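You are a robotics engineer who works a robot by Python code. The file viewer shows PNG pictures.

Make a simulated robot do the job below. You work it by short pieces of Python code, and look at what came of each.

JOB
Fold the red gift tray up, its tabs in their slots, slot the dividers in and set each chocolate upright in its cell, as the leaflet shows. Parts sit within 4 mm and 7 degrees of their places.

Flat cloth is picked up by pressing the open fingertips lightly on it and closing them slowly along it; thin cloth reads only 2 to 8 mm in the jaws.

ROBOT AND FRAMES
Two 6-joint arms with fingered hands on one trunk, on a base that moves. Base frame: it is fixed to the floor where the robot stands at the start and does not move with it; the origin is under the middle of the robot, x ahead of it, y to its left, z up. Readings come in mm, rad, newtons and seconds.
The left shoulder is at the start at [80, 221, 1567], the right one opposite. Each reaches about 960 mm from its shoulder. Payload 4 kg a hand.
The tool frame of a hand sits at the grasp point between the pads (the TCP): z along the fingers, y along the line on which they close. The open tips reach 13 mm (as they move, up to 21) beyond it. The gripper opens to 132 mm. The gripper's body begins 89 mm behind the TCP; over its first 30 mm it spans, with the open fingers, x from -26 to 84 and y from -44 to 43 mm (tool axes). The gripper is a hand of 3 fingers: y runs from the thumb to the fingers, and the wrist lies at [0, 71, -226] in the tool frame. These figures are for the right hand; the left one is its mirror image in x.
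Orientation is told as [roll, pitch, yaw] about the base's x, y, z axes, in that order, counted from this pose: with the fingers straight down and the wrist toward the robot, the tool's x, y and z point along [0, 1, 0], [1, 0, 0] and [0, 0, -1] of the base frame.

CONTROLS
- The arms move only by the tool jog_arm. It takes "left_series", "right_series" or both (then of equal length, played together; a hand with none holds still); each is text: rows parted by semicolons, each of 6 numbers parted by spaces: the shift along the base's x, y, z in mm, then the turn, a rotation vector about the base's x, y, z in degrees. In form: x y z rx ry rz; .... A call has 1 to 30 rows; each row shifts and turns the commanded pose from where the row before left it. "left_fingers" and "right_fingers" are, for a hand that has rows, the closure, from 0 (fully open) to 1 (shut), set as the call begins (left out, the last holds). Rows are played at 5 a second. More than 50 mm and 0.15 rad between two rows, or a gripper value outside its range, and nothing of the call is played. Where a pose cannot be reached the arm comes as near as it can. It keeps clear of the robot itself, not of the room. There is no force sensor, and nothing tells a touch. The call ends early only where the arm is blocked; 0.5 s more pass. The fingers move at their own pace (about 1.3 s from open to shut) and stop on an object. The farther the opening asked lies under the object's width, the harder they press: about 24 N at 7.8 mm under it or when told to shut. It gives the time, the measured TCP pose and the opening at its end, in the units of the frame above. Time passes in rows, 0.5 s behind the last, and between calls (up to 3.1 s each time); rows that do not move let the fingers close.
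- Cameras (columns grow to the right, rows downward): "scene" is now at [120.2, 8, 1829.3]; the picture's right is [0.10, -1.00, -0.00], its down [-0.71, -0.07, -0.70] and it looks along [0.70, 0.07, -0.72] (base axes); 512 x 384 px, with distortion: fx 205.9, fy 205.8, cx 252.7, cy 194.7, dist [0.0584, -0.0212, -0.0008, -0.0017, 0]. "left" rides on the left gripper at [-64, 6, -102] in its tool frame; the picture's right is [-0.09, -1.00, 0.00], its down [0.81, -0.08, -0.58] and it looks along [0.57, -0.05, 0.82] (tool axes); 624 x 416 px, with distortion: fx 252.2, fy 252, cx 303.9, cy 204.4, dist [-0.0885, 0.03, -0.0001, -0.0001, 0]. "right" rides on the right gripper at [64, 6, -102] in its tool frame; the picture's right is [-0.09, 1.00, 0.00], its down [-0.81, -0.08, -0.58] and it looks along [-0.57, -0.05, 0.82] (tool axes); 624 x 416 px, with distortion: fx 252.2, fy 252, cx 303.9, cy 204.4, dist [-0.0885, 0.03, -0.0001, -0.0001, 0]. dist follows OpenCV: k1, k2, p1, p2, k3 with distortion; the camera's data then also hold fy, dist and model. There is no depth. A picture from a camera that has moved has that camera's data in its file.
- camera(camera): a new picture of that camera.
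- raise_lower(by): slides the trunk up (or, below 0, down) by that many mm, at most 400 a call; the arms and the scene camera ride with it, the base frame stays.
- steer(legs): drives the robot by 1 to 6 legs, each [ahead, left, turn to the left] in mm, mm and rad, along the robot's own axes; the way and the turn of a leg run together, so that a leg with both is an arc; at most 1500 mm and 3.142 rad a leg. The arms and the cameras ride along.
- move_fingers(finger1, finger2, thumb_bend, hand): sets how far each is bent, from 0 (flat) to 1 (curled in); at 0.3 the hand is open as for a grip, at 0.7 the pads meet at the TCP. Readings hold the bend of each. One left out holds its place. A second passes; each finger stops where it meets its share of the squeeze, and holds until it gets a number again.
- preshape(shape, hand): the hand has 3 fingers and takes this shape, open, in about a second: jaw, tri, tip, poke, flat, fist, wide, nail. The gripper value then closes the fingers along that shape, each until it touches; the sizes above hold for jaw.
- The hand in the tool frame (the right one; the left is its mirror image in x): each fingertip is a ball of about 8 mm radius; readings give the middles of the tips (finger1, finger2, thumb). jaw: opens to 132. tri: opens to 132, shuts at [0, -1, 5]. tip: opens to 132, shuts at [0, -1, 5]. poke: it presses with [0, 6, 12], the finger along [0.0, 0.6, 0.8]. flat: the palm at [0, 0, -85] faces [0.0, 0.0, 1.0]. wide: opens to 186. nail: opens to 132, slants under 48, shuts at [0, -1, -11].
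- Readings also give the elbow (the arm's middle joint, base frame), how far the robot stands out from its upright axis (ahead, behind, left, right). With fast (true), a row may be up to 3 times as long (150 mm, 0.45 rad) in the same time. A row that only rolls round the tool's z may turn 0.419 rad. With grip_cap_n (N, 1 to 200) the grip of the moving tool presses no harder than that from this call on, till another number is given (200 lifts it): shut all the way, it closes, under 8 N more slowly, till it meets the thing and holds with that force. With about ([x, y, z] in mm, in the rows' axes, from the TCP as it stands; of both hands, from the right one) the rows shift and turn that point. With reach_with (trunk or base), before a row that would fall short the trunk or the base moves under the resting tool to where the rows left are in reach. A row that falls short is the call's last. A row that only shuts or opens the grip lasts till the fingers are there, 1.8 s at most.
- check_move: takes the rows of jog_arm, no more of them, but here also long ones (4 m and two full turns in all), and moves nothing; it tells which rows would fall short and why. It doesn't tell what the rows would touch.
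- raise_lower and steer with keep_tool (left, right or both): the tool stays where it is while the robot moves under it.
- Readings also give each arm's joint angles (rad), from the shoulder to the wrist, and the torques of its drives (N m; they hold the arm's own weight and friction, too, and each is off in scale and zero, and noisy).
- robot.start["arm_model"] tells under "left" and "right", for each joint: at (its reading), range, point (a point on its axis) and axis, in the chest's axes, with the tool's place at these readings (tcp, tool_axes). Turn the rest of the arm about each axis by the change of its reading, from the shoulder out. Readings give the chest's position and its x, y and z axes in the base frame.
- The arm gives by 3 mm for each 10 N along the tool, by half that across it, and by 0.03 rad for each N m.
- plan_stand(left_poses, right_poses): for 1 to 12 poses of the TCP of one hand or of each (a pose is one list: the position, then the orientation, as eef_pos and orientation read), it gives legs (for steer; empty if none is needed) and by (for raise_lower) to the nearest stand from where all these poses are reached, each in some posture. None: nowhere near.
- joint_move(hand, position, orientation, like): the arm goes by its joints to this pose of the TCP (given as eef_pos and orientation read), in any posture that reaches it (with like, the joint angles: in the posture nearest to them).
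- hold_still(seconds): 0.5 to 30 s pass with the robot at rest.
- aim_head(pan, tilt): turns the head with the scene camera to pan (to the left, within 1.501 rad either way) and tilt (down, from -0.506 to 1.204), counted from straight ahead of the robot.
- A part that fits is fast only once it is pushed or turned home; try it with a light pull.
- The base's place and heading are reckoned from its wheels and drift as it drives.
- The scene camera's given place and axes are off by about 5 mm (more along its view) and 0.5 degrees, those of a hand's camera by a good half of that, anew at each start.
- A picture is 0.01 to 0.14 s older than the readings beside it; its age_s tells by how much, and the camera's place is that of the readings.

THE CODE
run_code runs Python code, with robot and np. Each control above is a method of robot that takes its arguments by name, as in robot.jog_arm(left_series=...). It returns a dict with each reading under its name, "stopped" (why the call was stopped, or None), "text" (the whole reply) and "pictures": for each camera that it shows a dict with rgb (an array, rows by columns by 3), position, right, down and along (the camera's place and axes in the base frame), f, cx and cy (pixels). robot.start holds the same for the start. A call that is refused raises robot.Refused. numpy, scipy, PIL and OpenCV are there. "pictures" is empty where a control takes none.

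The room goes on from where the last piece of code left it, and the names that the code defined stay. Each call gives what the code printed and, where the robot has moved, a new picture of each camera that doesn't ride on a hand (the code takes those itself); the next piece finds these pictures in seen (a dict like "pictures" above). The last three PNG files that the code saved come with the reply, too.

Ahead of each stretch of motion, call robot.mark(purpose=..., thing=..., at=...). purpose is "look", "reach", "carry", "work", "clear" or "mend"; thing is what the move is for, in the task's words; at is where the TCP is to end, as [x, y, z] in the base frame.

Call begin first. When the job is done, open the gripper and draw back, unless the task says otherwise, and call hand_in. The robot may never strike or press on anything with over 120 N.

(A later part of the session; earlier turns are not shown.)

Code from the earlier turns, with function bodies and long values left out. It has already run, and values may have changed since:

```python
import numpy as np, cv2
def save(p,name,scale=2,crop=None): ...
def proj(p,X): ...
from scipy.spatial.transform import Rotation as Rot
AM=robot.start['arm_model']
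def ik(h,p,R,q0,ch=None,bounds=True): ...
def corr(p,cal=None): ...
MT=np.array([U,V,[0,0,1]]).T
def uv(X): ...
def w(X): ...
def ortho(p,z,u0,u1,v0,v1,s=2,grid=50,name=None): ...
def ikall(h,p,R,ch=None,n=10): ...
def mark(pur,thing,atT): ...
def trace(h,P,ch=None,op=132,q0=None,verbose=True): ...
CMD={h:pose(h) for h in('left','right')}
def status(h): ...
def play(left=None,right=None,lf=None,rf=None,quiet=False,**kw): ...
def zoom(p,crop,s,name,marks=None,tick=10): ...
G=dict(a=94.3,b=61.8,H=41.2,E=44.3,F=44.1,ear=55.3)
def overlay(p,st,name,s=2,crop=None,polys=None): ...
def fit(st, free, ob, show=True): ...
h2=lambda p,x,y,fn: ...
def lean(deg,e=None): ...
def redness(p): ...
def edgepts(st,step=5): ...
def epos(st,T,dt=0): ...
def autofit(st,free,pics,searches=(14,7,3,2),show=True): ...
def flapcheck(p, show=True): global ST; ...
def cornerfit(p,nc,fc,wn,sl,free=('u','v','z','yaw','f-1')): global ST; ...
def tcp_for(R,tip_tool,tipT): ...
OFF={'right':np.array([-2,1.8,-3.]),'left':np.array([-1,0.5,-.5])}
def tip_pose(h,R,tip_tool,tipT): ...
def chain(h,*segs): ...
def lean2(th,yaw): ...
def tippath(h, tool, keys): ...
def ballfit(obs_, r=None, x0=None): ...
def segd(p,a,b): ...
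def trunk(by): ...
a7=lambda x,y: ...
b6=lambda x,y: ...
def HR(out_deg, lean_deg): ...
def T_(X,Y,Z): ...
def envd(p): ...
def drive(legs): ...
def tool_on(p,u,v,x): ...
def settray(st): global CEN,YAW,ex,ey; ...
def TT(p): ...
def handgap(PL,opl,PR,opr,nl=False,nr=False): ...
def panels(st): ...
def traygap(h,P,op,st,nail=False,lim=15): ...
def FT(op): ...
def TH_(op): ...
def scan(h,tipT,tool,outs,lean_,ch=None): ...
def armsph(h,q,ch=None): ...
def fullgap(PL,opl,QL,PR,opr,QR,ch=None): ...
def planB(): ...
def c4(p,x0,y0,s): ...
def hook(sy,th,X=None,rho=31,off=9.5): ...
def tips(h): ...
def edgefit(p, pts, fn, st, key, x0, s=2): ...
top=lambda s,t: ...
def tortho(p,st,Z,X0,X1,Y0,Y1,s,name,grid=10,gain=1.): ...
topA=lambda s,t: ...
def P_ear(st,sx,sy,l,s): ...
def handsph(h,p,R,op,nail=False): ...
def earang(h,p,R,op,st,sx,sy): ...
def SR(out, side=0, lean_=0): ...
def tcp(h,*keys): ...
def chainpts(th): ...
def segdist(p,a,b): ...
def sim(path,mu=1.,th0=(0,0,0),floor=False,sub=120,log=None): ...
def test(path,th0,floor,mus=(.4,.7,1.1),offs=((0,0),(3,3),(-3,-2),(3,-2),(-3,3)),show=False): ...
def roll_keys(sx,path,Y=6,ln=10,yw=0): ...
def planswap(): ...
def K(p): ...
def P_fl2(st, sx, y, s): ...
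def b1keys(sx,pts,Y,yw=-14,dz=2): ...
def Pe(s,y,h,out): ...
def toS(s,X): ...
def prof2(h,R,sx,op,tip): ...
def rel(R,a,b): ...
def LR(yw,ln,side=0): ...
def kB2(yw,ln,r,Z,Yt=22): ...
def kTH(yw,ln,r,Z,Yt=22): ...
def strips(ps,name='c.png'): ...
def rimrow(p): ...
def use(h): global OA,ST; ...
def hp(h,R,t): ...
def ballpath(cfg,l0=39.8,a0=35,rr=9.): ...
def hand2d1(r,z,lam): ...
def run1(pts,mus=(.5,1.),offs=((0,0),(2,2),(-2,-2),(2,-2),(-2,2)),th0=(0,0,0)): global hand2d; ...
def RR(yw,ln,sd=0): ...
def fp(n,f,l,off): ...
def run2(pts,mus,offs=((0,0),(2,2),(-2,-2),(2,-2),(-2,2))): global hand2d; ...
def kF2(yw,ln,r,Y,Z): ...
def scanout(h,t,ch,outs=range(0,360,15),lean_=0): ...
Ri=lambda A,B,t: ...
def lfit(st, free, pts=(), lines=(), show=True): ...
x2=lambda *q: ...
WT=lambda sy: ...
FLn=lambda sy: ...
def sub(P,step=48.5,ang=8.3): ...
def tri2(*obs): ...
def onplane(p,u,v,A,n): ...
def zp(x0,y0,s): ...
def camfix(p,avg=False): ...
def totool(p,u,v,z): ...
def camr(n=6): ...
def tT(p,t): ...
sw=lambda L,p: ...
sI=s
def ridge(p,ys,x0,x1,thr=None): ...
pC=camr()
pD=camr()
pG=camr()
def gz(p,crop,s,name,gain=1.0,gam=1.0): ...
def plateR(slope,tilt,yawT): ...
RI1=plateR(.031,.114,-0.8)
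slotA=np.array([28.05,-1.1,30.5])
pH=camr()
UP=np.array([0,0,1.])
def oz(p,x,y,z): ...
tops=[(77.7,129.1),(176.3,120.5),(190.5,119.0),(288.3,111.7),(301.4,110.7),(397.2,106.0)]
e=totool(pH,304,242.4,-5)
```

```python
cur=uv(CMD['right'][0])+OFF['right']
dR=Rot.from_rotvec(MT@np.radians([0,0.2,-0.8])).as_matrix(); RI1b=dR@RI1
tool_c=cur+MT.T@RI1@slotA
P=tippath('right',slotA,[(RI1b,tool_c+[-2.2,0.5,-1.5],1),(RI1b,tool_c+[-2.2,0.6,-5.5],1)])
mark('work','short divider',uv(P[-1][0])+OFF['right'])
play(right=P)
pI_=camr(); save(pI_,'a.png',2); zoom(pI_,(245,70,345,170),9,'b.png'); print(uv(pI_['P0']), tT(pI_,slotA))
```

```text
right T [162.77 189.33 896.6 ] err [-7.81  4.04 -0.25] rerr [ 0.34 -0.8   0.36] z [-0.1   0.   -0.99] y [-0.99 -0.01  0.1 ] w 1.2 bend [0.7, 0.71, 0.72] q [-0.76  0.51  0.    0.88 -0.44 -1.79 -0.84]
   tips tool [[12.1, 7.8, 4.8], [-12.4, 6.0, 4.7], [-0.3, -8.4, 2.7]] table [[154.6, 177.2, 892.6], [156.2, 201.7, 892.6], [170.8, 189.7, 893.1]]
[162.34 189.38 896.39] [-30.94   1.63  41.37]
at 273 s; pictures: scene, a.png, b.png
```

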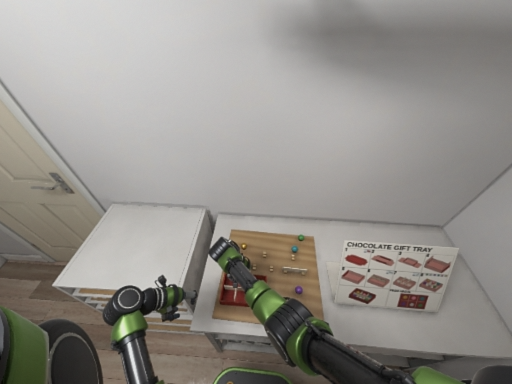

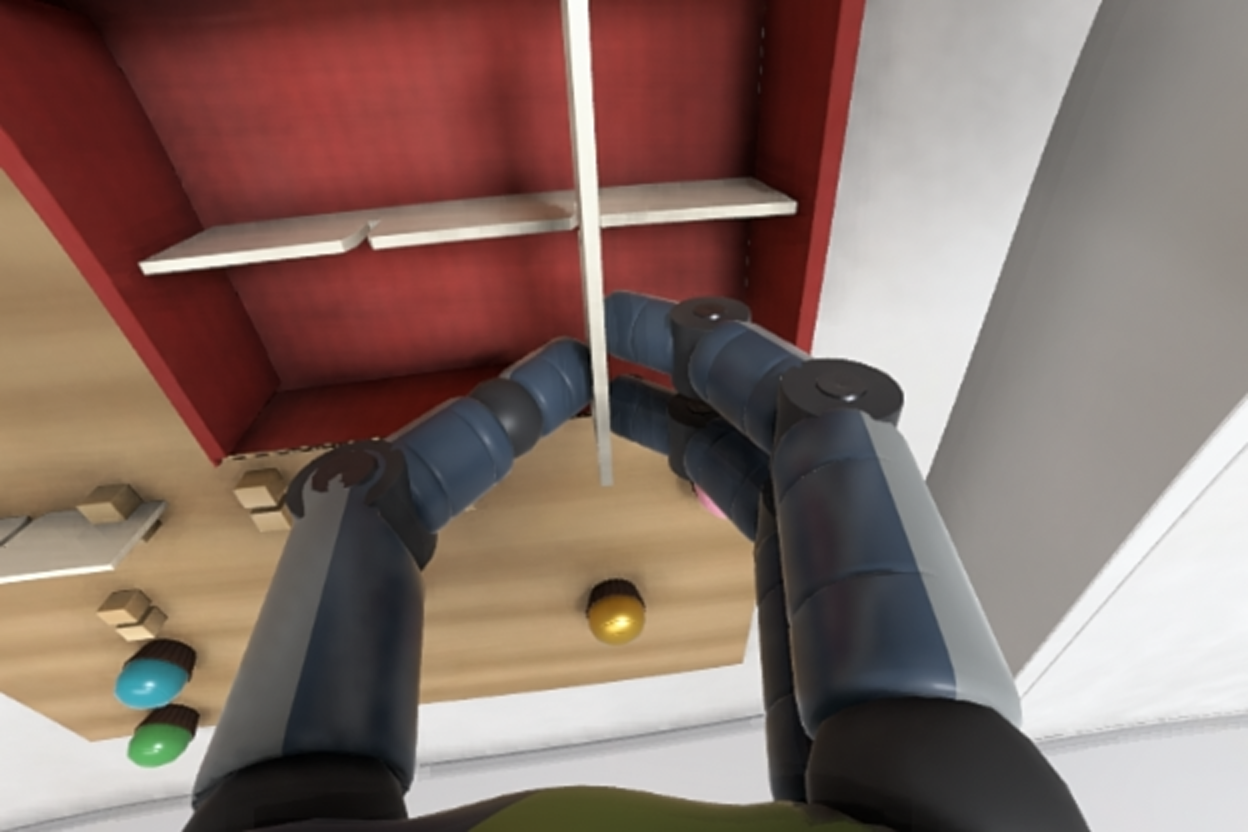

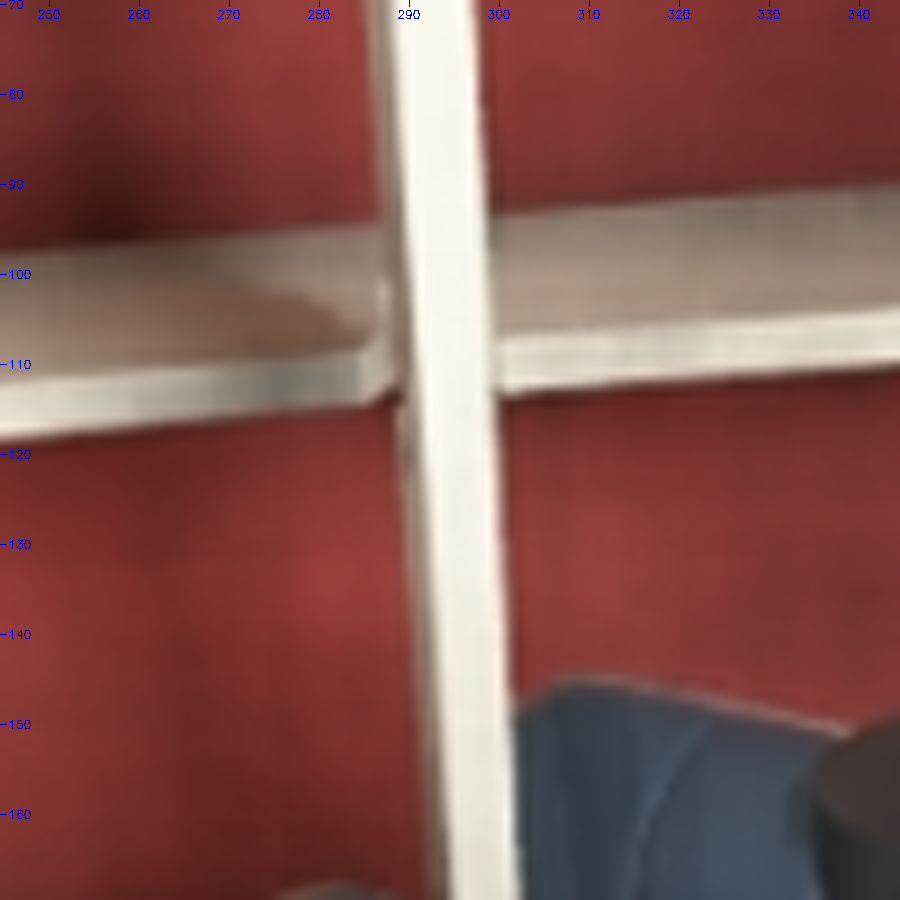

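```python
cur=uv(CMD['right'][0])+OFF['right']
mark('work','short divider',cur+[0,0,-39])
play(right=tcp('right',(RI1b,cur+[0,0,-16],3)))
pJ=camr(); save(pJ,'a.png',2); zoom(pJ,(245,70,345,170),9,'b.png'); print(uv(pJ['P0']), tT(pJ,slotA))
```

```text
right T [161.85 187.68 881.  ] err [-8.73  2.39  0.15] rerr [ 0.23 -0.97  0.32] z [-0.1   0.   -0.99] y [-0.99 -0.01  0.1 ] w 1.2 bend [0.7, 0.71, 0.72] q [-0.76  0.53  0.    0.79 -0.44 -1.73 -0.81]
   tips tool [[12.1, 7.8, 4.8], [-12.4, 6.0, 4.7], [-0.3, -8.4, 2.7]] table [[153.7, 175.5, 877.0], [155.3, 200.0, 877.0], [169.9, 188.1, 877.5]]
[161.69 188.11 880.95] [-31.56   0.31  25.97]
at 274 s; pictures: scene, a.png, b.png
```

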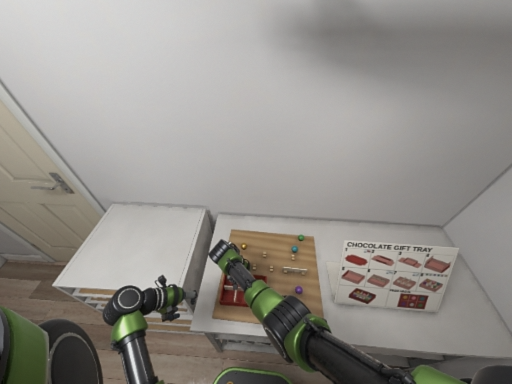

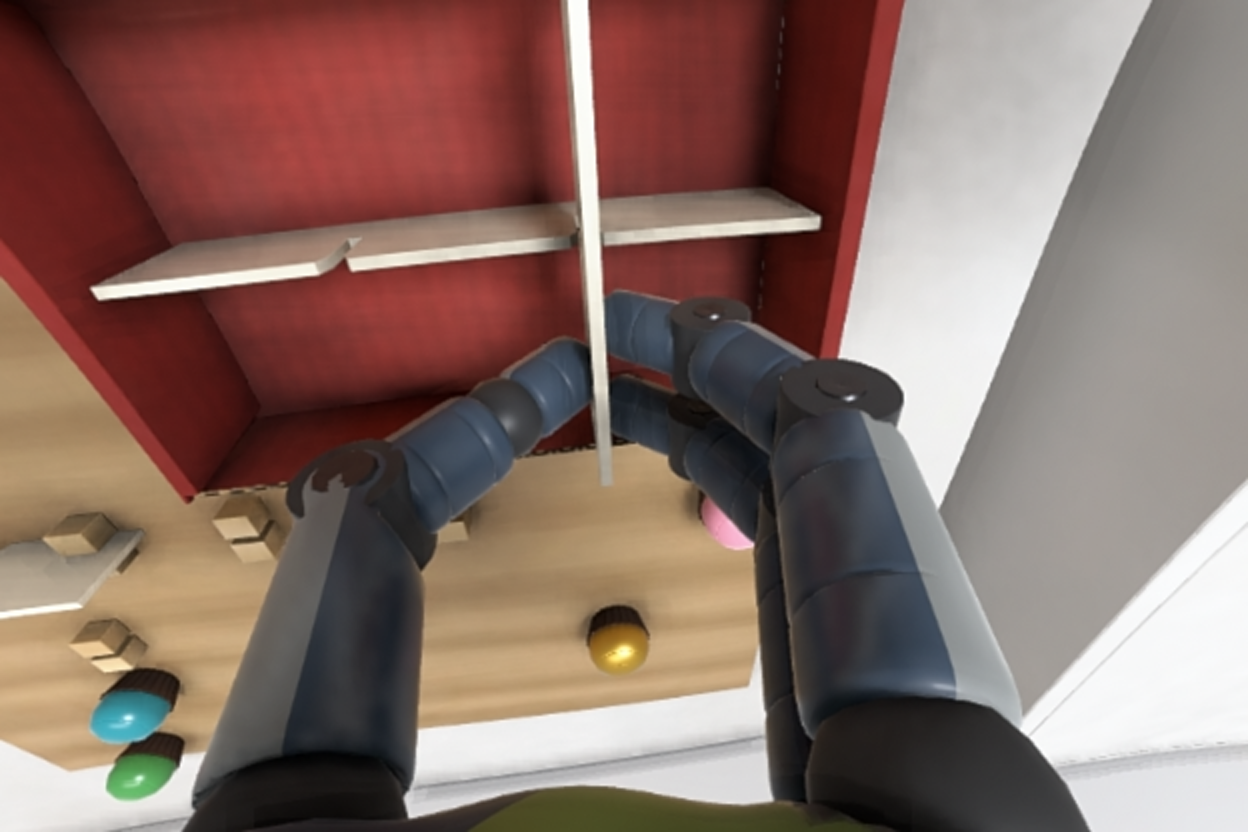

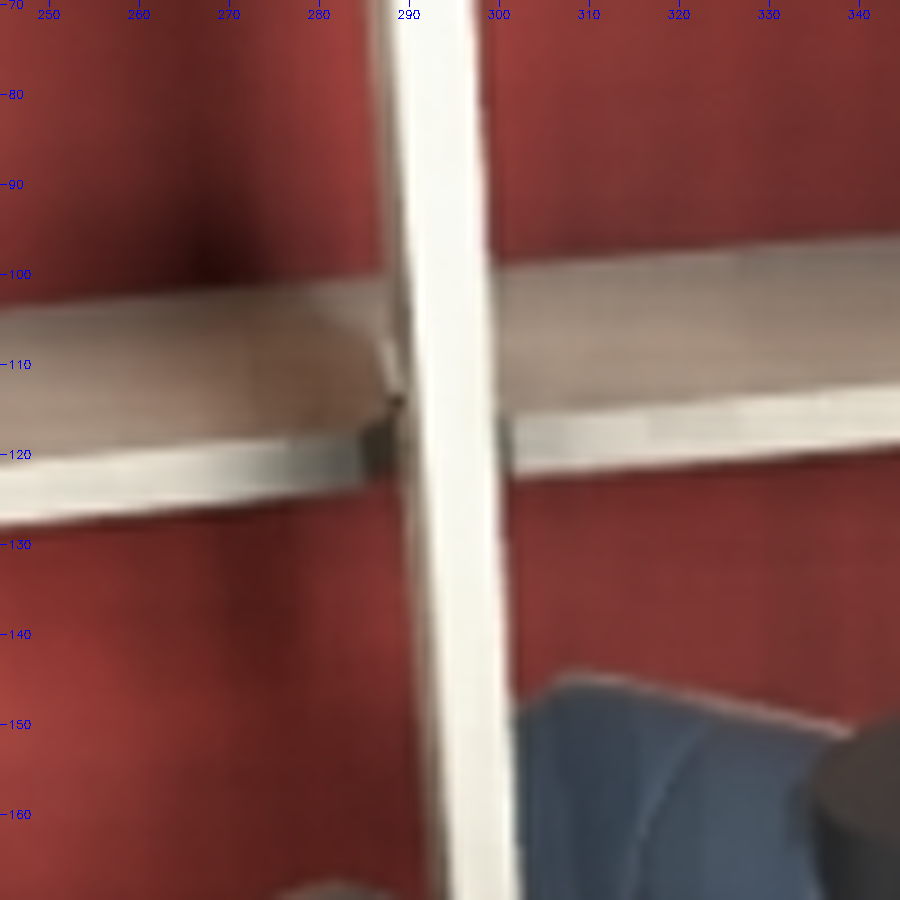

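```python
play(right=tcp('right',(RI1b,cur+[0,0,-34],2),(RI1b,cur+[0,0,-41.5],2)))
pK=camr(); save(pK,'a.png',2); zoom(pK,(245,85,345,185),9,'b.png'); print(uv(pK['P0']), tT(pK,slotA))
```

```text
right T [162.52 188.74 858.  ] err [-8.06  3.45  2.65] rerr [ 0.17 -0.86  0.38] z [-0.1   0.   -0.99] y [-0.99 -0.01  0.1 ] w 2.0 bend [0.7, 0.71, 0.73] q [-0.76  0.58  0.    0.63 -0.43 -1.63 -0.76]
   tips tool [[12.1, 7.8, 4.8], [-12.0, 6.7, 5.2], [0.0, -6.9, 3.0]] table [[154.4, 176.6, 854.0], [155.2, 200.7, 853.5], [169.1, 188.8, 854.3]]
[161.53 188.34 857.61] [-31.78   0.51   2.65]
at 275 s; pictures: scene, a.png, b.png
```

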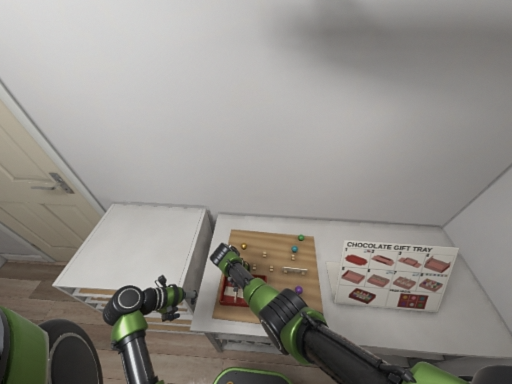

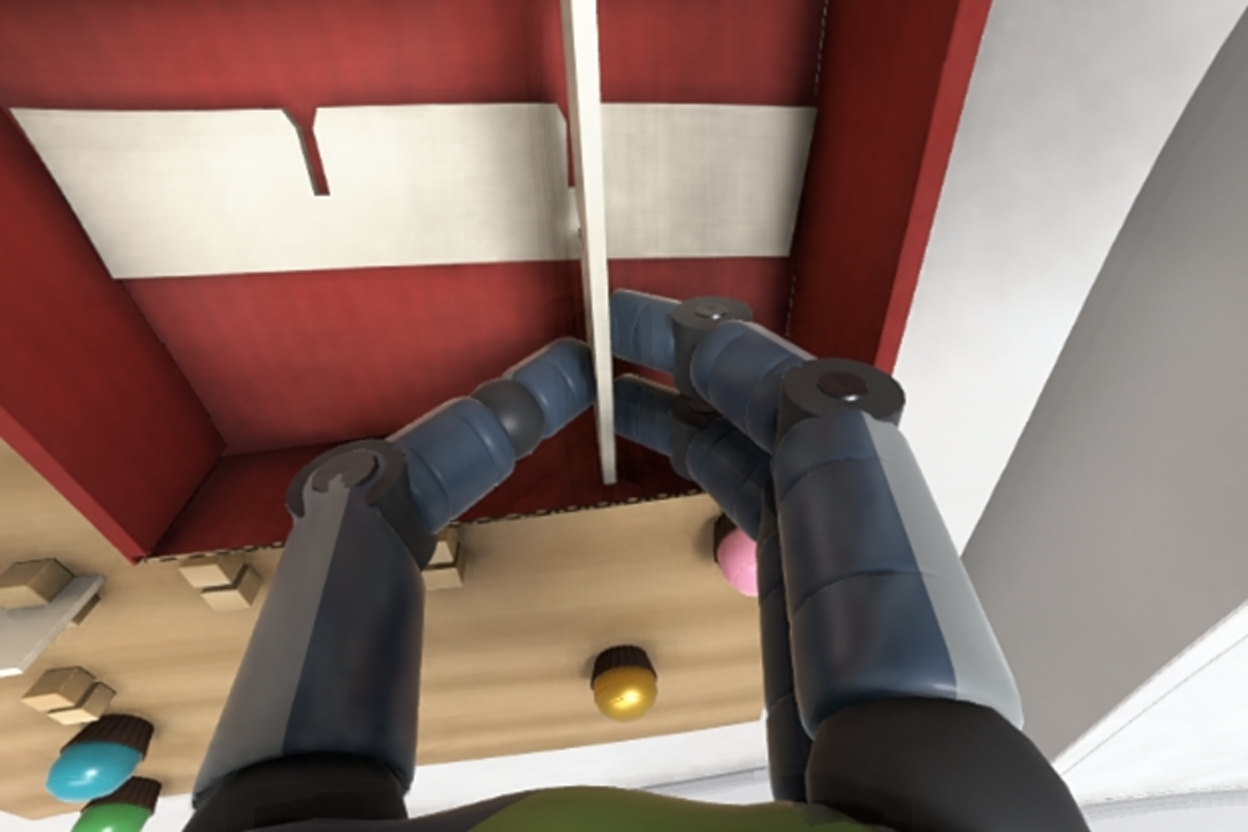

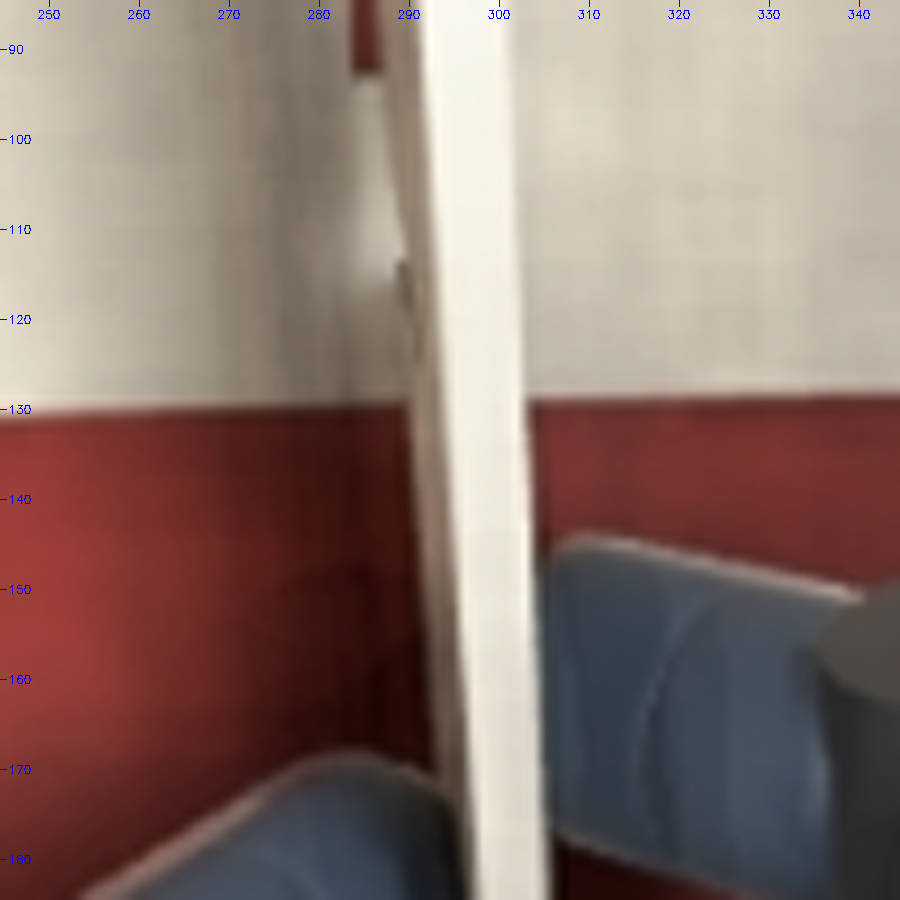

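```python
gz(pJ,(38,110,108,160),12,'a.png'); gz(pJ,(365,85,425,125),12,'b.png'); gz(pK,(275,85,315,140),16,'c.png',1.5)
# slot position in the short divider from the holder view
q=zp(0,0,1)
for nm,(a,b) in dict(topleft=(210,270.3),botleft=(221.3,240.1),mouth=(260.5,239.5)).items():
    px=proj(corr(pC),w([a,b,860.3]))[0]; print(nm,px.round(1),onplane(pC,px[0],px[1],[210,270.3,0],np.array([0.02,1,0])).round(1))
```

```text
topleft [ 37.3 176.7] [210.  270.3 860.3]
botleft [ 89.9 144.7] [210.4 270.3 825. ]
mouth [16.3 21. ] [264.  269.2 825.3]
at 275 s; pictures: a.png, b.png, c.png
```

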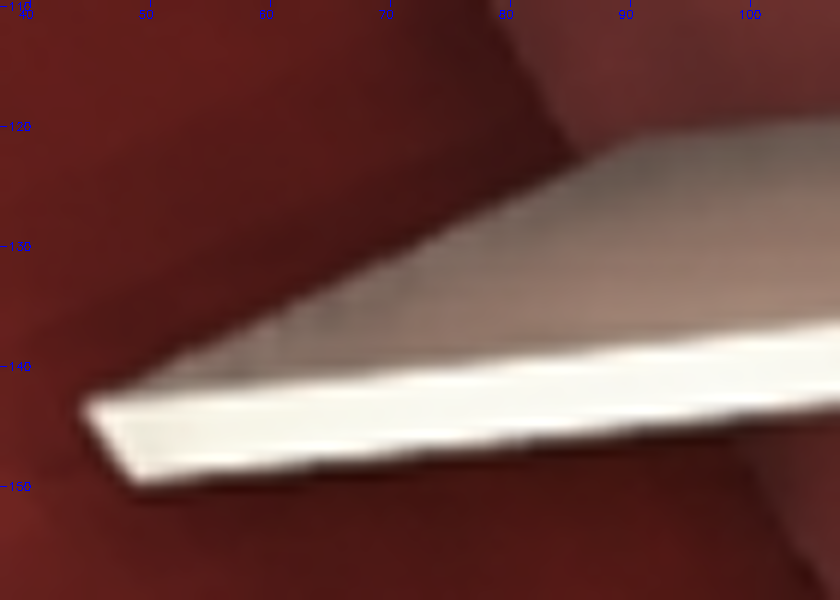

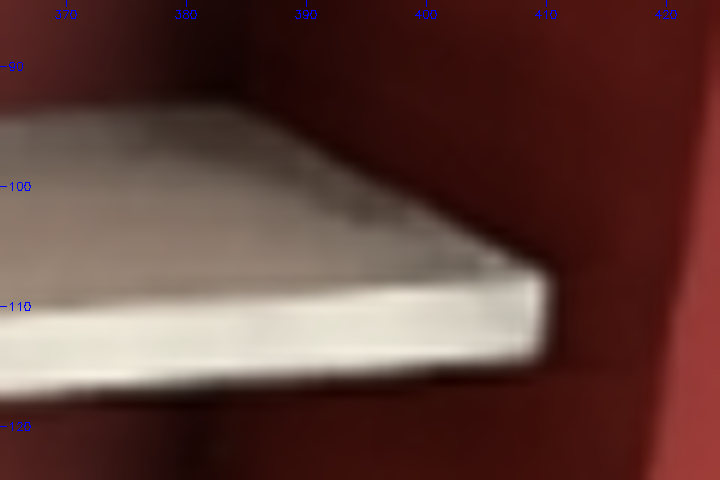

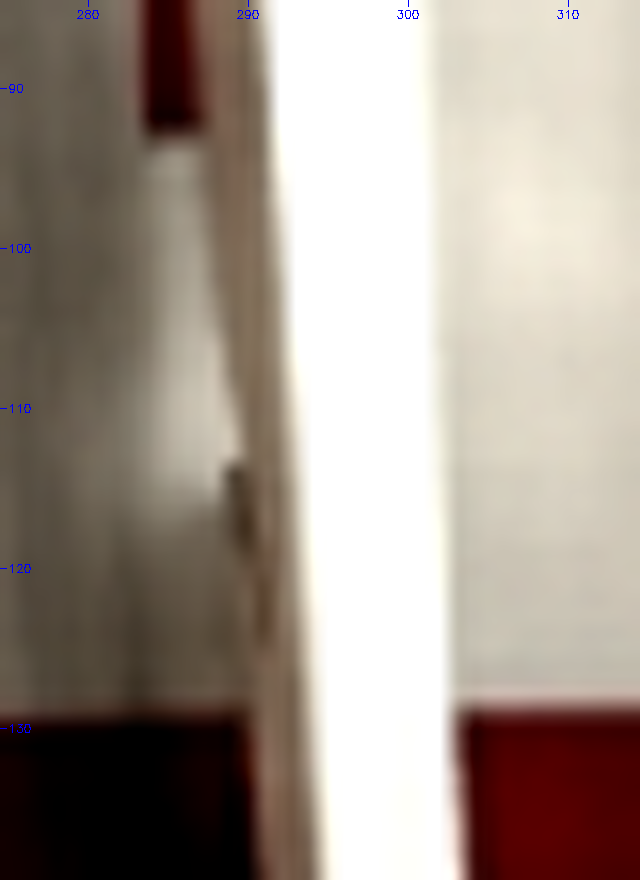

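```python
for z in (828.5,829.5): print(z,[TT(oz(pK,x/2,y/2,z)).round(1).tolist() for x,y in ((10,108),(114,279),(814,107),(789,256),(322,194))])
print('tray floor corner',[TT(oz(pK,x/2,y/2,826)).round(1).tolist() for x,y in ((226,455),(310,447),(822,50),(792,300))])
status('left'); print(AM['left']['range'])
def rep(h,name,T,R):
    sols=ikall(h,w(np.array(T,float)),R); print(h,name,sols)
for o in (90,270): rep('left','pick %d'%o,[188,160,840],HR(o,0))
for o,l in ((180,45),(180,60),(0,-45),(0,-60)): rep('left','hand %d %d'%(o,l),[200,130,1000],HR(o,l))
for o,l in ((180,-45),(180,-30),(0,45),(180,-60)): rep('right','hand %d %d'%(o,l),[210,70,1010],HR(o,l))
```

```text
828.5 [[84.4, -36.7, 4.1], [87.5, -0.4, 4.1], [-89.9, -22.7, 4.1], [-88.1, 13.7, 4.1], [28.5, -14.0, 4.1]]
829.5 [[83.5, -36.7, 5.1], [86.6, -0.7, 5.1], [-89.4, -22.8, 5.1], [-87.6, 13.4, 5.1], [28.1, -14.2, 5.1]]
tray floor corner [[90.3, 59.9, 1.6], [62.4, 60.7, 1.6], [-91.4, -34.2, 1.6], [-91.9, 28.2, 1.6]]
left T [ -2.19  32.22 996.9 ] err [-3.66  0.24 -6.6 ] rerr [-0.24  0.36  0.64] z [ 0.14  0.09 -0.99] y [-0.81 -0.56 -0.17] w 44.0 bend [0.57, 0.57, 0.56] q [ 0.65 -0.42  0.    2.18  0.88 -1.73  1.69]
   tips tool [[-12.1, 30.3, 5.5], [11.4, 28.6, 5.0], [0.0, -31.4, 5.3]] table [[-32.9, 25.9, 986.4], [-18.4, 7.4, 987.2], [24.1, 50.1, 996.9]]
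[[-1.8675, 1.8675], [-1.15192, 2.16421], [0.0, 0.0], [0.03491, 2.56563], [-2.86234, 2.86234], [-2.00713, 2.00713], [-3.00197, 3.00197]]
left pick 90 [array([-0.31,  0.3 ,  0.  ,  1.  ,  0.22, -1.97,  0.33])]
left pick 270 [array([-0.44, -0.09,  0.  ,  1.48, -0.4 , -0.79, -2.49]), array([-0.44, -0.09,  0.  ,  1.48,  2.74,  0.79,  0.65])]
left hand 180 45 [array([ 0.16, -0.08,  0.  ,  1.61, -1.67,  1.72, -1.63]), array([ 0.16, -0.08,  0.  ,  1.61,  1.47, -1.72,  1.51])]
left hand 180 60 [array([ 0.22, -0.04,  0.  ,  1.38, -1.44,  1.81, -1.76]), array([ 0.22, -0.04,  0.  ,  1.38,  1.7 , -1.81,  1.38])]
left hand 0 -45 [array([-0.13, -0.09,  0.  ,  1.9 ,  0.09, -1.8 , -1.41])]
left hand 0 -60 [array([ 0.02, -0.11,  0.  ,  1.82,  0.35, -1.71, -1.53]), array([ 0.02, -0.1 ,  0.  ,  1.82, -2.79,  1.71,  1.61])]
right hand 180 -45 [array([-0.53, -0.12,  0.  ,  1.97,  0.08, -1.8 , -1.03])]
right hand 180 -30 [array([-0.67, -0.03,  0.  ,  1.93, -0.15, -2.01, -0.97])]
right hand 0 45 [array([-0.23, -0.23,  0.  ,  1.77, -1.65,  1.35, -1.58]), array([-0.23, -0.23,  0.  ,  1.77,  1.49, -1.35,  1.56])]
right hand 180 -60 [array([-0.39, -0.19,  0.  ,  1.93,  0.33, -1.6 , -1.16]), array([-0.39, -0.19,  0.  ,  1.93, -2.82,  1.6 ,  1.98])]
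at 275 s; pictures: none, as the robot has not moved
```

```python
OFF['right']=np.array([-8.6,3.2,0.5])
cur=uv(CMD['right'][0])+OFF['right']; print(cur)
RI2=plateR(.036,.115,-0.8)
PR=tcp('right',(RI1b,cur+[0,0,12],1),(RI1b,cur+[0,0,48],1),(RI2,[195,188,915],1),(RI2,[320,188,912],3),(RI2,[348,188,895],1),(RI2,[352,188,859],2))
PR=sub(PR); QR=trace('right',PR,op=2)
RLp=HR(85,0)
RL0_=CMD['left'][1]
PL=tcp('left',(Ri(RL0_,RLp,.5),[50,90,965],8),(RLp,[135,150,915],8),(RLp,[141,152,885],2),(RLp,[141,152,840],2))
PL=sub(PL); QL=trace('left',PL,op=30); print(QL[::3].round(2))
print(fullgap(PL[-6:],30,QL[-6:],PR[-1:],2,QR[-1:]))
print(traygap('left',PL[-3:],30,sI))
for o,l in ((85,0),(105,5),(130,15),(155,30),(180,45),(180,55),(170,50)):
  for z in (900,960,1020):
    q,e=ik('left',w([170,150,z]),HR(o,l),[0,0,0,1.4,.8,-1.8,1],bounds=False); print(o,l,z,q.round(2),round(e,1))
```

```text
[161.98 188.49 855.85]
right ikerr 0.0 maxdq 0.20 q6 -1.86 -1.62 q7 -1.23 -0.78 {'leaflet': (169, 'finger', 9), 'table': (16, 'finger', 0), 'cab': (206, 'finger', 0), 'wall': (351, 'fore', 2), 'div': (40, 'finger', 9)}
left ikerr 76.3 maxdq 0.13 q6 -2.01 -1.73 q7 0.17 1.71 {'leaflet': (356, 'cam', 18), 'table': (1, 'finger', 20), 'cab': (124, 'finger', 5), 'wall': (316, 'fore', 20), 'div': (70, 'finger', 18)}
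[[ 0.63 -0.41  0.    2.19  0.88 -1.73  1.71]
 [ 0.48 -0.29  0.    2.07  0.87 -1.92  1.51]
 [ 0.29 -0.2   0.    1.95  0.79 -2.01  1.28]
 [ 0.1  -0.15  0.    1.82  0.64 -2.01  1.02]
 [-0.07 -0.06  0.    1.65  0.45 -2.01  0.7 ]
 [-0.2   0.08  0.    1.41  0.2  -2.01  0.32]
 [-0.24  0.19  0.    1.2   0.12 -2.01  0.19]]
(62.0, 'fore', 'wrist', 3)
{'w-1': (1.7, 'thumb mid', 2), 'base': (3.0, 'f tip', 2), 'w+1': (14.5, 'f prox', 2)}
85 0 900 [-0.29  0.2   0.    1.31  0.17 -2.2   0.26] 0.0
85 0 960 [-0.29  0.19  0.    1.5   0.2  -2.38  0.31] 0.0
85 0 1020 [-0.29  0.21  0.    1.66  0.24 -2.54  0.36] 0.0
105 5 900 [-0.22  0.23  0.    1.25  0.41 -2.17  0.6 ] 0.0
105 5 960 [-0.22  0.21  0.    1.45  0.48 -2.34  0.7 ] 0.0
105 5 1020 [-0.22  0.23  0.    1.61  0.57 -2.48  0.83] 0.0
130 15 900 [-0.09  0.25  0.    1.18  0.73 -2.08  0.94] 0.0
130 15 960 [-0.09  0.22  0.    1.39  0.82 -2.21  1.1 ] 0.0
130 15 1020 [-0.09  0.22  0.    1.56  0.93 -2.32  1.27] 0.0
155 30 900 [ 0.08  0.21  0.    1.11  1.07 -1.94  1.14] 0.0
155 30 960 [ 0.08  0.16  0.    1.35  1.15 -2.02  1.33] 0.0
155 30 1020 [ 0.08  0.15  0.    1.55  1.24 -2.09  1.52] 0.0
180 45 900 [ 0.23  0.08  0.    1.12  1.4  -1.75  1.17] 0.0
180 45 960 [ 0.23  0.01  0.    1.39  1.44 -1.77  1.38] 0.0
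180 45 1020 [ 0.23 -0.02  0.    1.6   1.48 -1.79  1.56] 0.0
180 55 900 [ 0.28  0.16  0.    0.88  1.51 -1.84  1.05] 0.0
180 55 960 [ 0.27  0.06  0.    1.21  1.58 -1.85  1.29] 0.0
180 55 1020 [ 0.27  0.    0.    1.46  1.63 -1.84  1.49] 0.0
170 50 900 [ 0.23  0.24  0.    0.84  1.38 -1.91  1.05] 0.0
170 50 960 [ 0.23  0.14  0.    1.18  1.47 -1.95  1.3 ] 0.0
170 50 1020 [ 0.23  0.09  0.    1.42  1.54 -1.96  1.5 ] 0.0
at 275 s; pictures: none, as the robot has not moved
```

```python
def handover(RL,TL,dx,depth=9.):
    # left holds plate by edges: S edge toward +y(tool); plate mid-plane at tool z=13.9, centre at tool x=+dx
    A=MT.T@RL; Sedge=np.array(TL)+A@[dx,17.75,13.9]
    return Sedge,A
for name,RL,TL,RR in (('v1 -55',HR(268,-55),[140,150,950],HR(268,35)),('v1 -70',HR(268,-70),[140,150,950],HR(268,20)),('v1 -45',HR(268,-45),[140,150,950],HR(268,45)),('v2',HR(0,-45),[190,170,950],HR(180,-45)),('v2b',HR(0,-55),[190,170,950],HR(180,-35)),('v2c',HR(330,-50),[170,170,950],HR(150,-40))):
    Se,A=handover(RL,TL,48); TR=Se+(MT.T@RR)[:,2]*5
    ql,el=ik('left',w(np.array(TL,float)),RL,[-.4,0,0,1.4,-.3,-1.2,-2.2],bounds=False); qr,er=ik('right',w(TR),RR,[-.7,.1,0,1.3,-.6,-.9,-2 if name[1]=='1' else -1],bounds=False)
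    print(name,TR.round(0),ql.round(2),round(el,1),qr.round(2),round(er,1),fullgap([(w(np.array(TL,float)),RL)],24,[ql],[(w(TR),RR)],26,[qr]))
for z in (840,900,960): print(ik('left',w([143,153,z]),HR(265,0),[-.4,0,0,1.4,-.3,-1.,-2.4],bounds=False))
```

```text
v1 -55 [187. 130. 952.] [-0.19  0.4   0.    1.07  0.04 -1.73 -2.98] 0.0 [-1.1  -0.09  0.    1.57 -1.32 -1.12 -1.6 ] 0.0 (14.8, 'f prox', 'thumb prox', 0)
v1 -70 [187. 131. 957.] [-0.18  0.69  0.    0.43  0.08 -1.64 -3.  ] 0.0 [-0.99 -0.05  0.    1.67 -0.95 -1.12 -1.92] 0.0 (14.8, 'f prox', 'thumb prox', 0)
v1 -45 [187. 129. 949.] [-0.2   0.28  0.    1.31  0.02 -1.68 -2.96] 0.0 [-1.16 -0.09  0.    1.46 -1.56 -1.17 -1.39] 0.0 (14.8, 'f prox', 'thumb prox', 0)
v2 [209. 218. 949.] [-0.09  0.01  0.    1.66  0.09 -1.66 -1.46] 0.0 [-0.37  0.23  0.    1.38  0.08 -1.58 -1.2 ] 0.0 (3.6, 'f mid', 'f mid', 0)
v2b [209. 218. 952.] [ 0.    0.    0.    1.59  0.26 -1.6  -1.56] 0.0 [-0.45  0.27  0.    1.38 -0.08 -1.68 -1.14] 0.0 (3.6, 'f mid', 'f mid', 0)
v2c [210. 202. 951.] [-0.03  0.18  0.    1.42  0.15 -1.68 -2.05] 0.0 [-0.49  0.11  0.    1.57  0.   -1.67 -0.56] 0.0 (3.6, 'f mid', 'f mid', 0)
(array([-0.3 , -0.16,  0.  ,  1.54, -0.22, -0.72, -2.81]), np.float64(6.372466118197818e-13))
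(array([-0.3 , -0.19,  0.  ,  1.75, -0.18, -0.89, -2.85]), np.float64(5.417826071473462e-13))
(array([-0.3 , -0.19,  0.  ,  1.93, -0.16, -1.06, -2.89]), np.float64(3.9166641917115483e-13))
at 275 s; pictures: none, as the robot has not moved
```

```python
ortho(pD,834.3,255,295,320,360,20,5,'a.png'); ortho(pG,834.3,290,315,255,285,24,5,'b.png'); ortho(pD,834.3,210,320,250,290,10,10,'c.png');
```

```text
at 275 s; pictures: a.png, b.png, c.png
```

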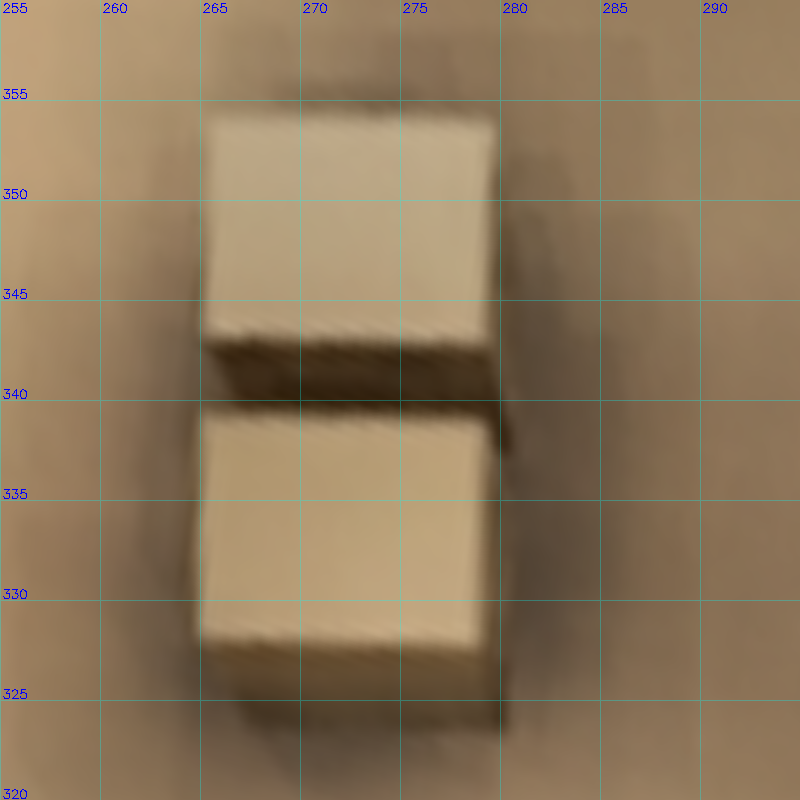

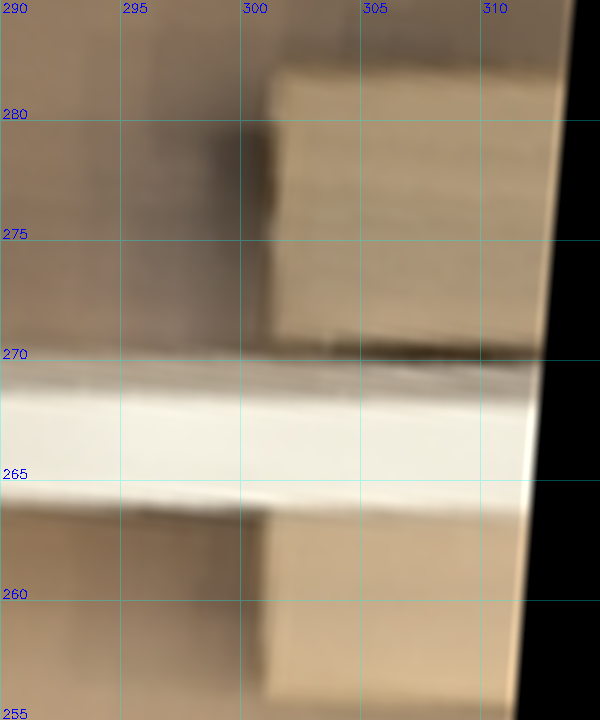

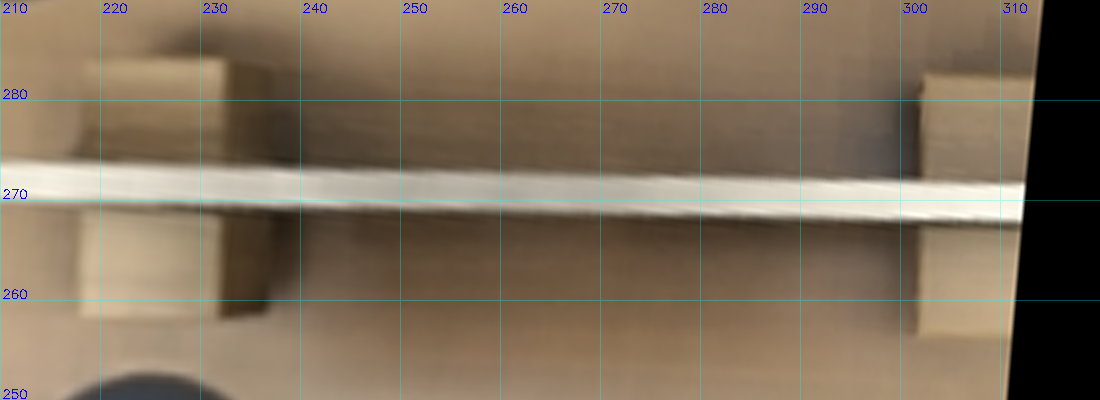

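```python
mark('mend','short divider',[352,188,859])
play(right=PR)
pL=camr(); save(pL,'a.png',2); print(uv(pL['P0']))
for y in (10,40,70,85,130,140): print(y, pL['rgb'][y,276:308,2])
```

```text
right T [355.34 186.87 859.8 ] err [-5.26  2.07  1.3 ] rerr [ 0.19 -0.6   0.39] z [-0.1   0.   -0.99] y [-0.99 -0.03  0.1 ] w 0.3 bend [0.7, 0.71, 0.71] q [-0.43  0.17  0.    1.26 -0.55 -1.67 -1.16]
   tips tool [[12.1, 7.8, 4.8], [-12.0, 6.7, 5.2], [0.0, -7.8, 3.8]] table [[347.4, 174.5, 855.8], [347.8, 198.7, 855.4], [362.7, 187.1, 855.2]]
[354.89 187.39 859.44]
10 [118 118 118 119 120 117 121 196 224 223 222 220 220 220 220 220 221 222 203 136 115 113 114 114 114 114 114 113 113 112 112 112]
40 [100 101 104 104 105 106 106 110 126 176 218 220 219 220 219 218 218 218 220 217 160 110 104 105 104 106 106 105 103 104 104 104]
70 [ 95  98 100 101 104 104 104 105 105 105 106 140 199 214 214 214 214 214 212 211 214 208 115  98 101 101  99 100  98  99  98  98]
85 [ 86  89  94  94  99 100 103 106 109 111 110 111 135 193 212 210 210 210 210 212 211 210 189 116 104 104 103 102 102 102 101 100]
130 [ 44  45  42  44  43  46  49  51  54  59  65  72  78  82  84 100 146 192 198 196 197 198 198 199 187 118  80  76  74  75  74  73]
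140 [ 37  38  36  36  38  34  37  39  42  44  47  54  62  66  66  68  92 155 191 192 193 195 195 197 198 149  81  63  62  65  64  64]
at 277 s; pictures: scene, a.png
```

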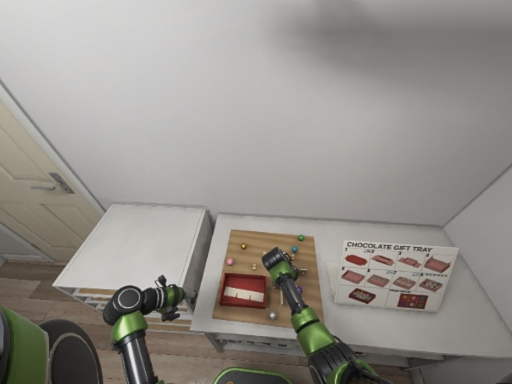

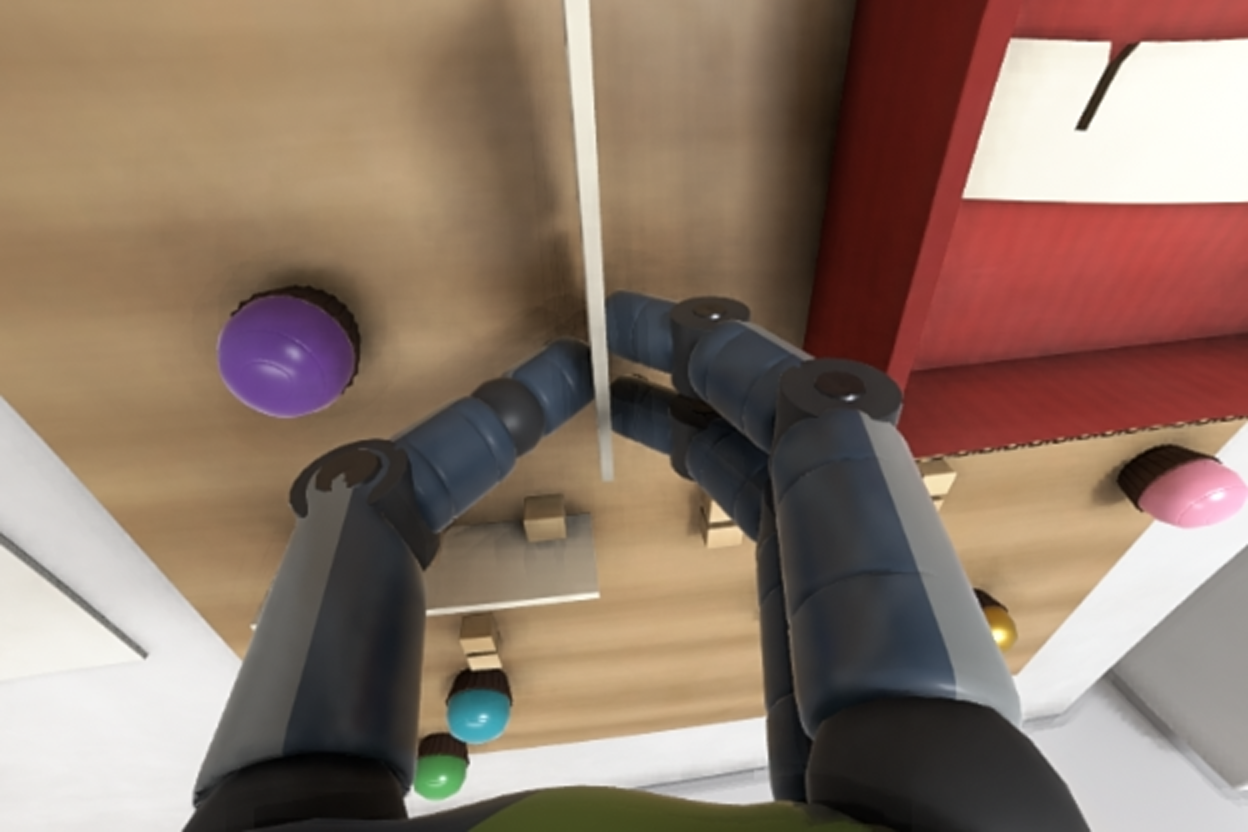

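```python
cur=uv(CMD['right'][0])+OFF['right']
RI3=Rot.from_rotvec(MT@np.radians([0,-0.6,0])).as_matrix()@RI2
mark('mend','short divider',cur+[3,0,-8])
play(right=tcp('right',(RI3,cur+[0,0,-5],1),(RI3,cur+[0,0,-8.5],2)),grip_cap_n=5)
pM=camr(); save(pM,'a.png',2); print(uv(pM['P0']))
for y in (10,40,70,85,130,140): print(y, pM['rgb'][y,276:308,2])
gz(pM,(270,90,330,250),6,'b.png',1.5)
```

```text
right T [352.01 188.34 851.  ] err [-8.59  3.54  1.  ] rerr [ 0.32 -0.8   0.38] z [-0.09  0.   -1.  ] y [-1.   -0.03  0.09] w 1.3 bend [0.7, 0.71, 0.69] q [-0.44  0.19  0.    1.22 -0.56 -1.65 -1.14]
   tips tool [[12.1, 7.8, 4.8], [-12.0, 6.7, 5.2], [0.3, -9.3, 2.3]] table [[344.2, 176.0, 846.9], [344.5, 200.2, 846.5], [361.1, 188.3, 847.9]]
[352.12 188.76 850.95]
10 [ 52  54  54  54  54  50  66  93 113 176 222 225 225 226 225 226 226 227 226 166  98  90  93  94  94  95  95  95  96  97  98  98]
40 [ 47  46  47  48  48  48  46  47  72  95 110 194 225 224 224 224 225 225 226 226 194 104  84  88  88  88  90  90  90  90  91  92]
70 [ 51  52  49  46  47  47  47  48  47  44  62  88 121 190 217 216 216 217 215 212 214 211 121  82  82  81  80  80  82  82  83  83]
85 [ 51  51  52  50  47  46  47  47  48  47  45  60  79 115 200 217 215 216 217 217 217 217 192  97  82  83  83  83  83  84  85  86]
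130 [ 40  36  38  36  35  35  32  28  30  31  30  30  30  32  55  84 123 187 198 196 197 201 203 203 169  96  63  63  64  65  65  64]
140 [ 32  31  27  28  27  28  28  24  23  26  26  25  25  24  30  59  92 152 198 200 200 201 197 199 196 111  58  53  53  55  54  54]
at 279 s; pictures: scene, a.png, b.png
```

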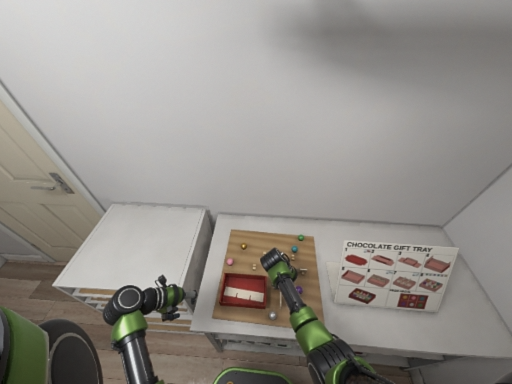

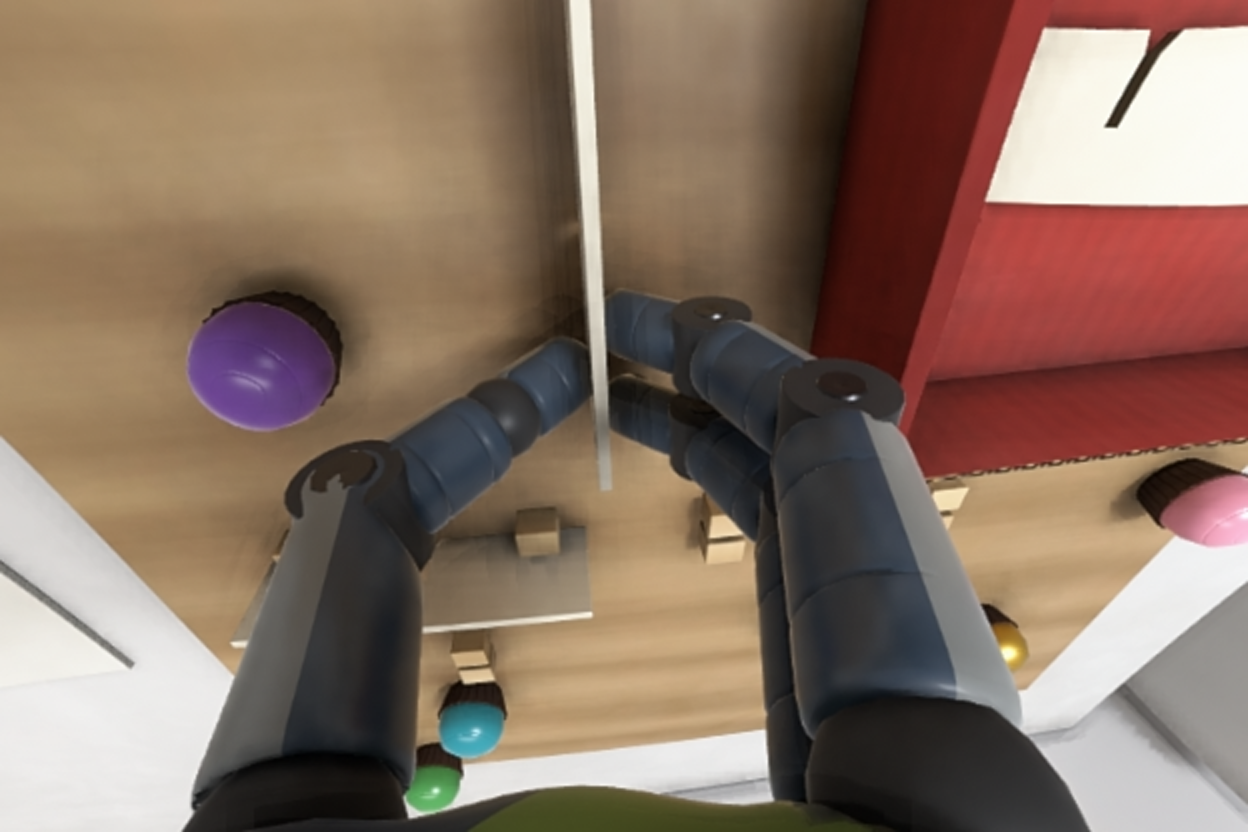

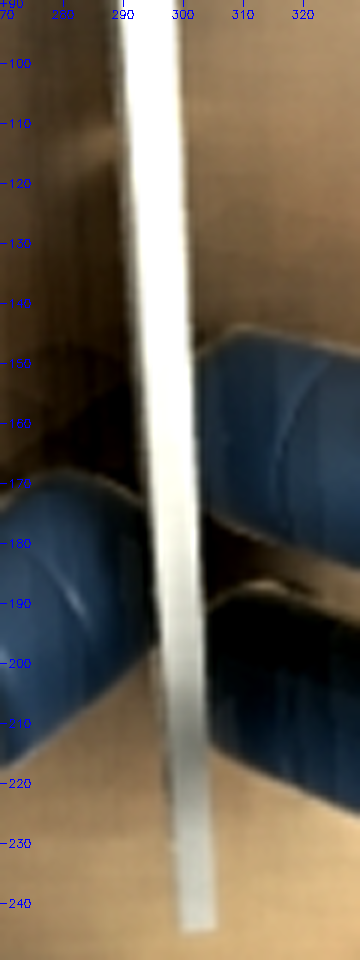

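```python
tl=[]
for y,bl,tl_ in ((10,282.2,284.9),(40,284.0,286.6),(70,286.0,288.4),(130,290.0,292.2)):
    b=oz(pM,bl,y,824.5); a=oz(pM,tl_,y,860); tl.append(np.degrees((b[0]-a[0])/35.5)); print(a.round(1),b.round(1))
print(tl)
assert abs(np.mean(tl))<2.2
mark('clear','short divider',cur+[0,0,-8])
play(right=[CMD['right']]*3,rf=1-26/132)
pN=camr(); save(pN,'a.png',2)
```

```text
[351. 120. 860.] [350.8 117.6 824.5]
[351.2 127.8 860. ] [351.2 128.5 824.5]
[351.4 136.5 860. ] [351.5 140.5 824.5]
[351.9 156.8 860. ] [352.1 168.7 824.5]
[np.float64(-0.18340557805662464), np.float64(-0.017603331664700347), np.float64(0.07337018881145221), np.float64(0.4189498935141807)]
right T [352.09 187.58 850.  ] err [-8.51  2.78  0.  ] rerr [ 0.2  -0.8   0.39] z [-0.09  0.   -1.  ] y [-1.   -0.03  0.09] w 26.1 bend [0.62, 0.62, 0.62] q [-0.44  0.18  0.    1.22 -0.56 -1.65 -1.14]
   tips tool [[11.5, 20.7, 4.6], [-11.7, 21.2, 4.8], [0.6, -21.6, 3.1]] table [[331.4, 175.5, 847.2], [330.2, 198.7, 847.2], [373.3, 187.6, 845.0]]
at 280 s; pictures: scene, a.png
```

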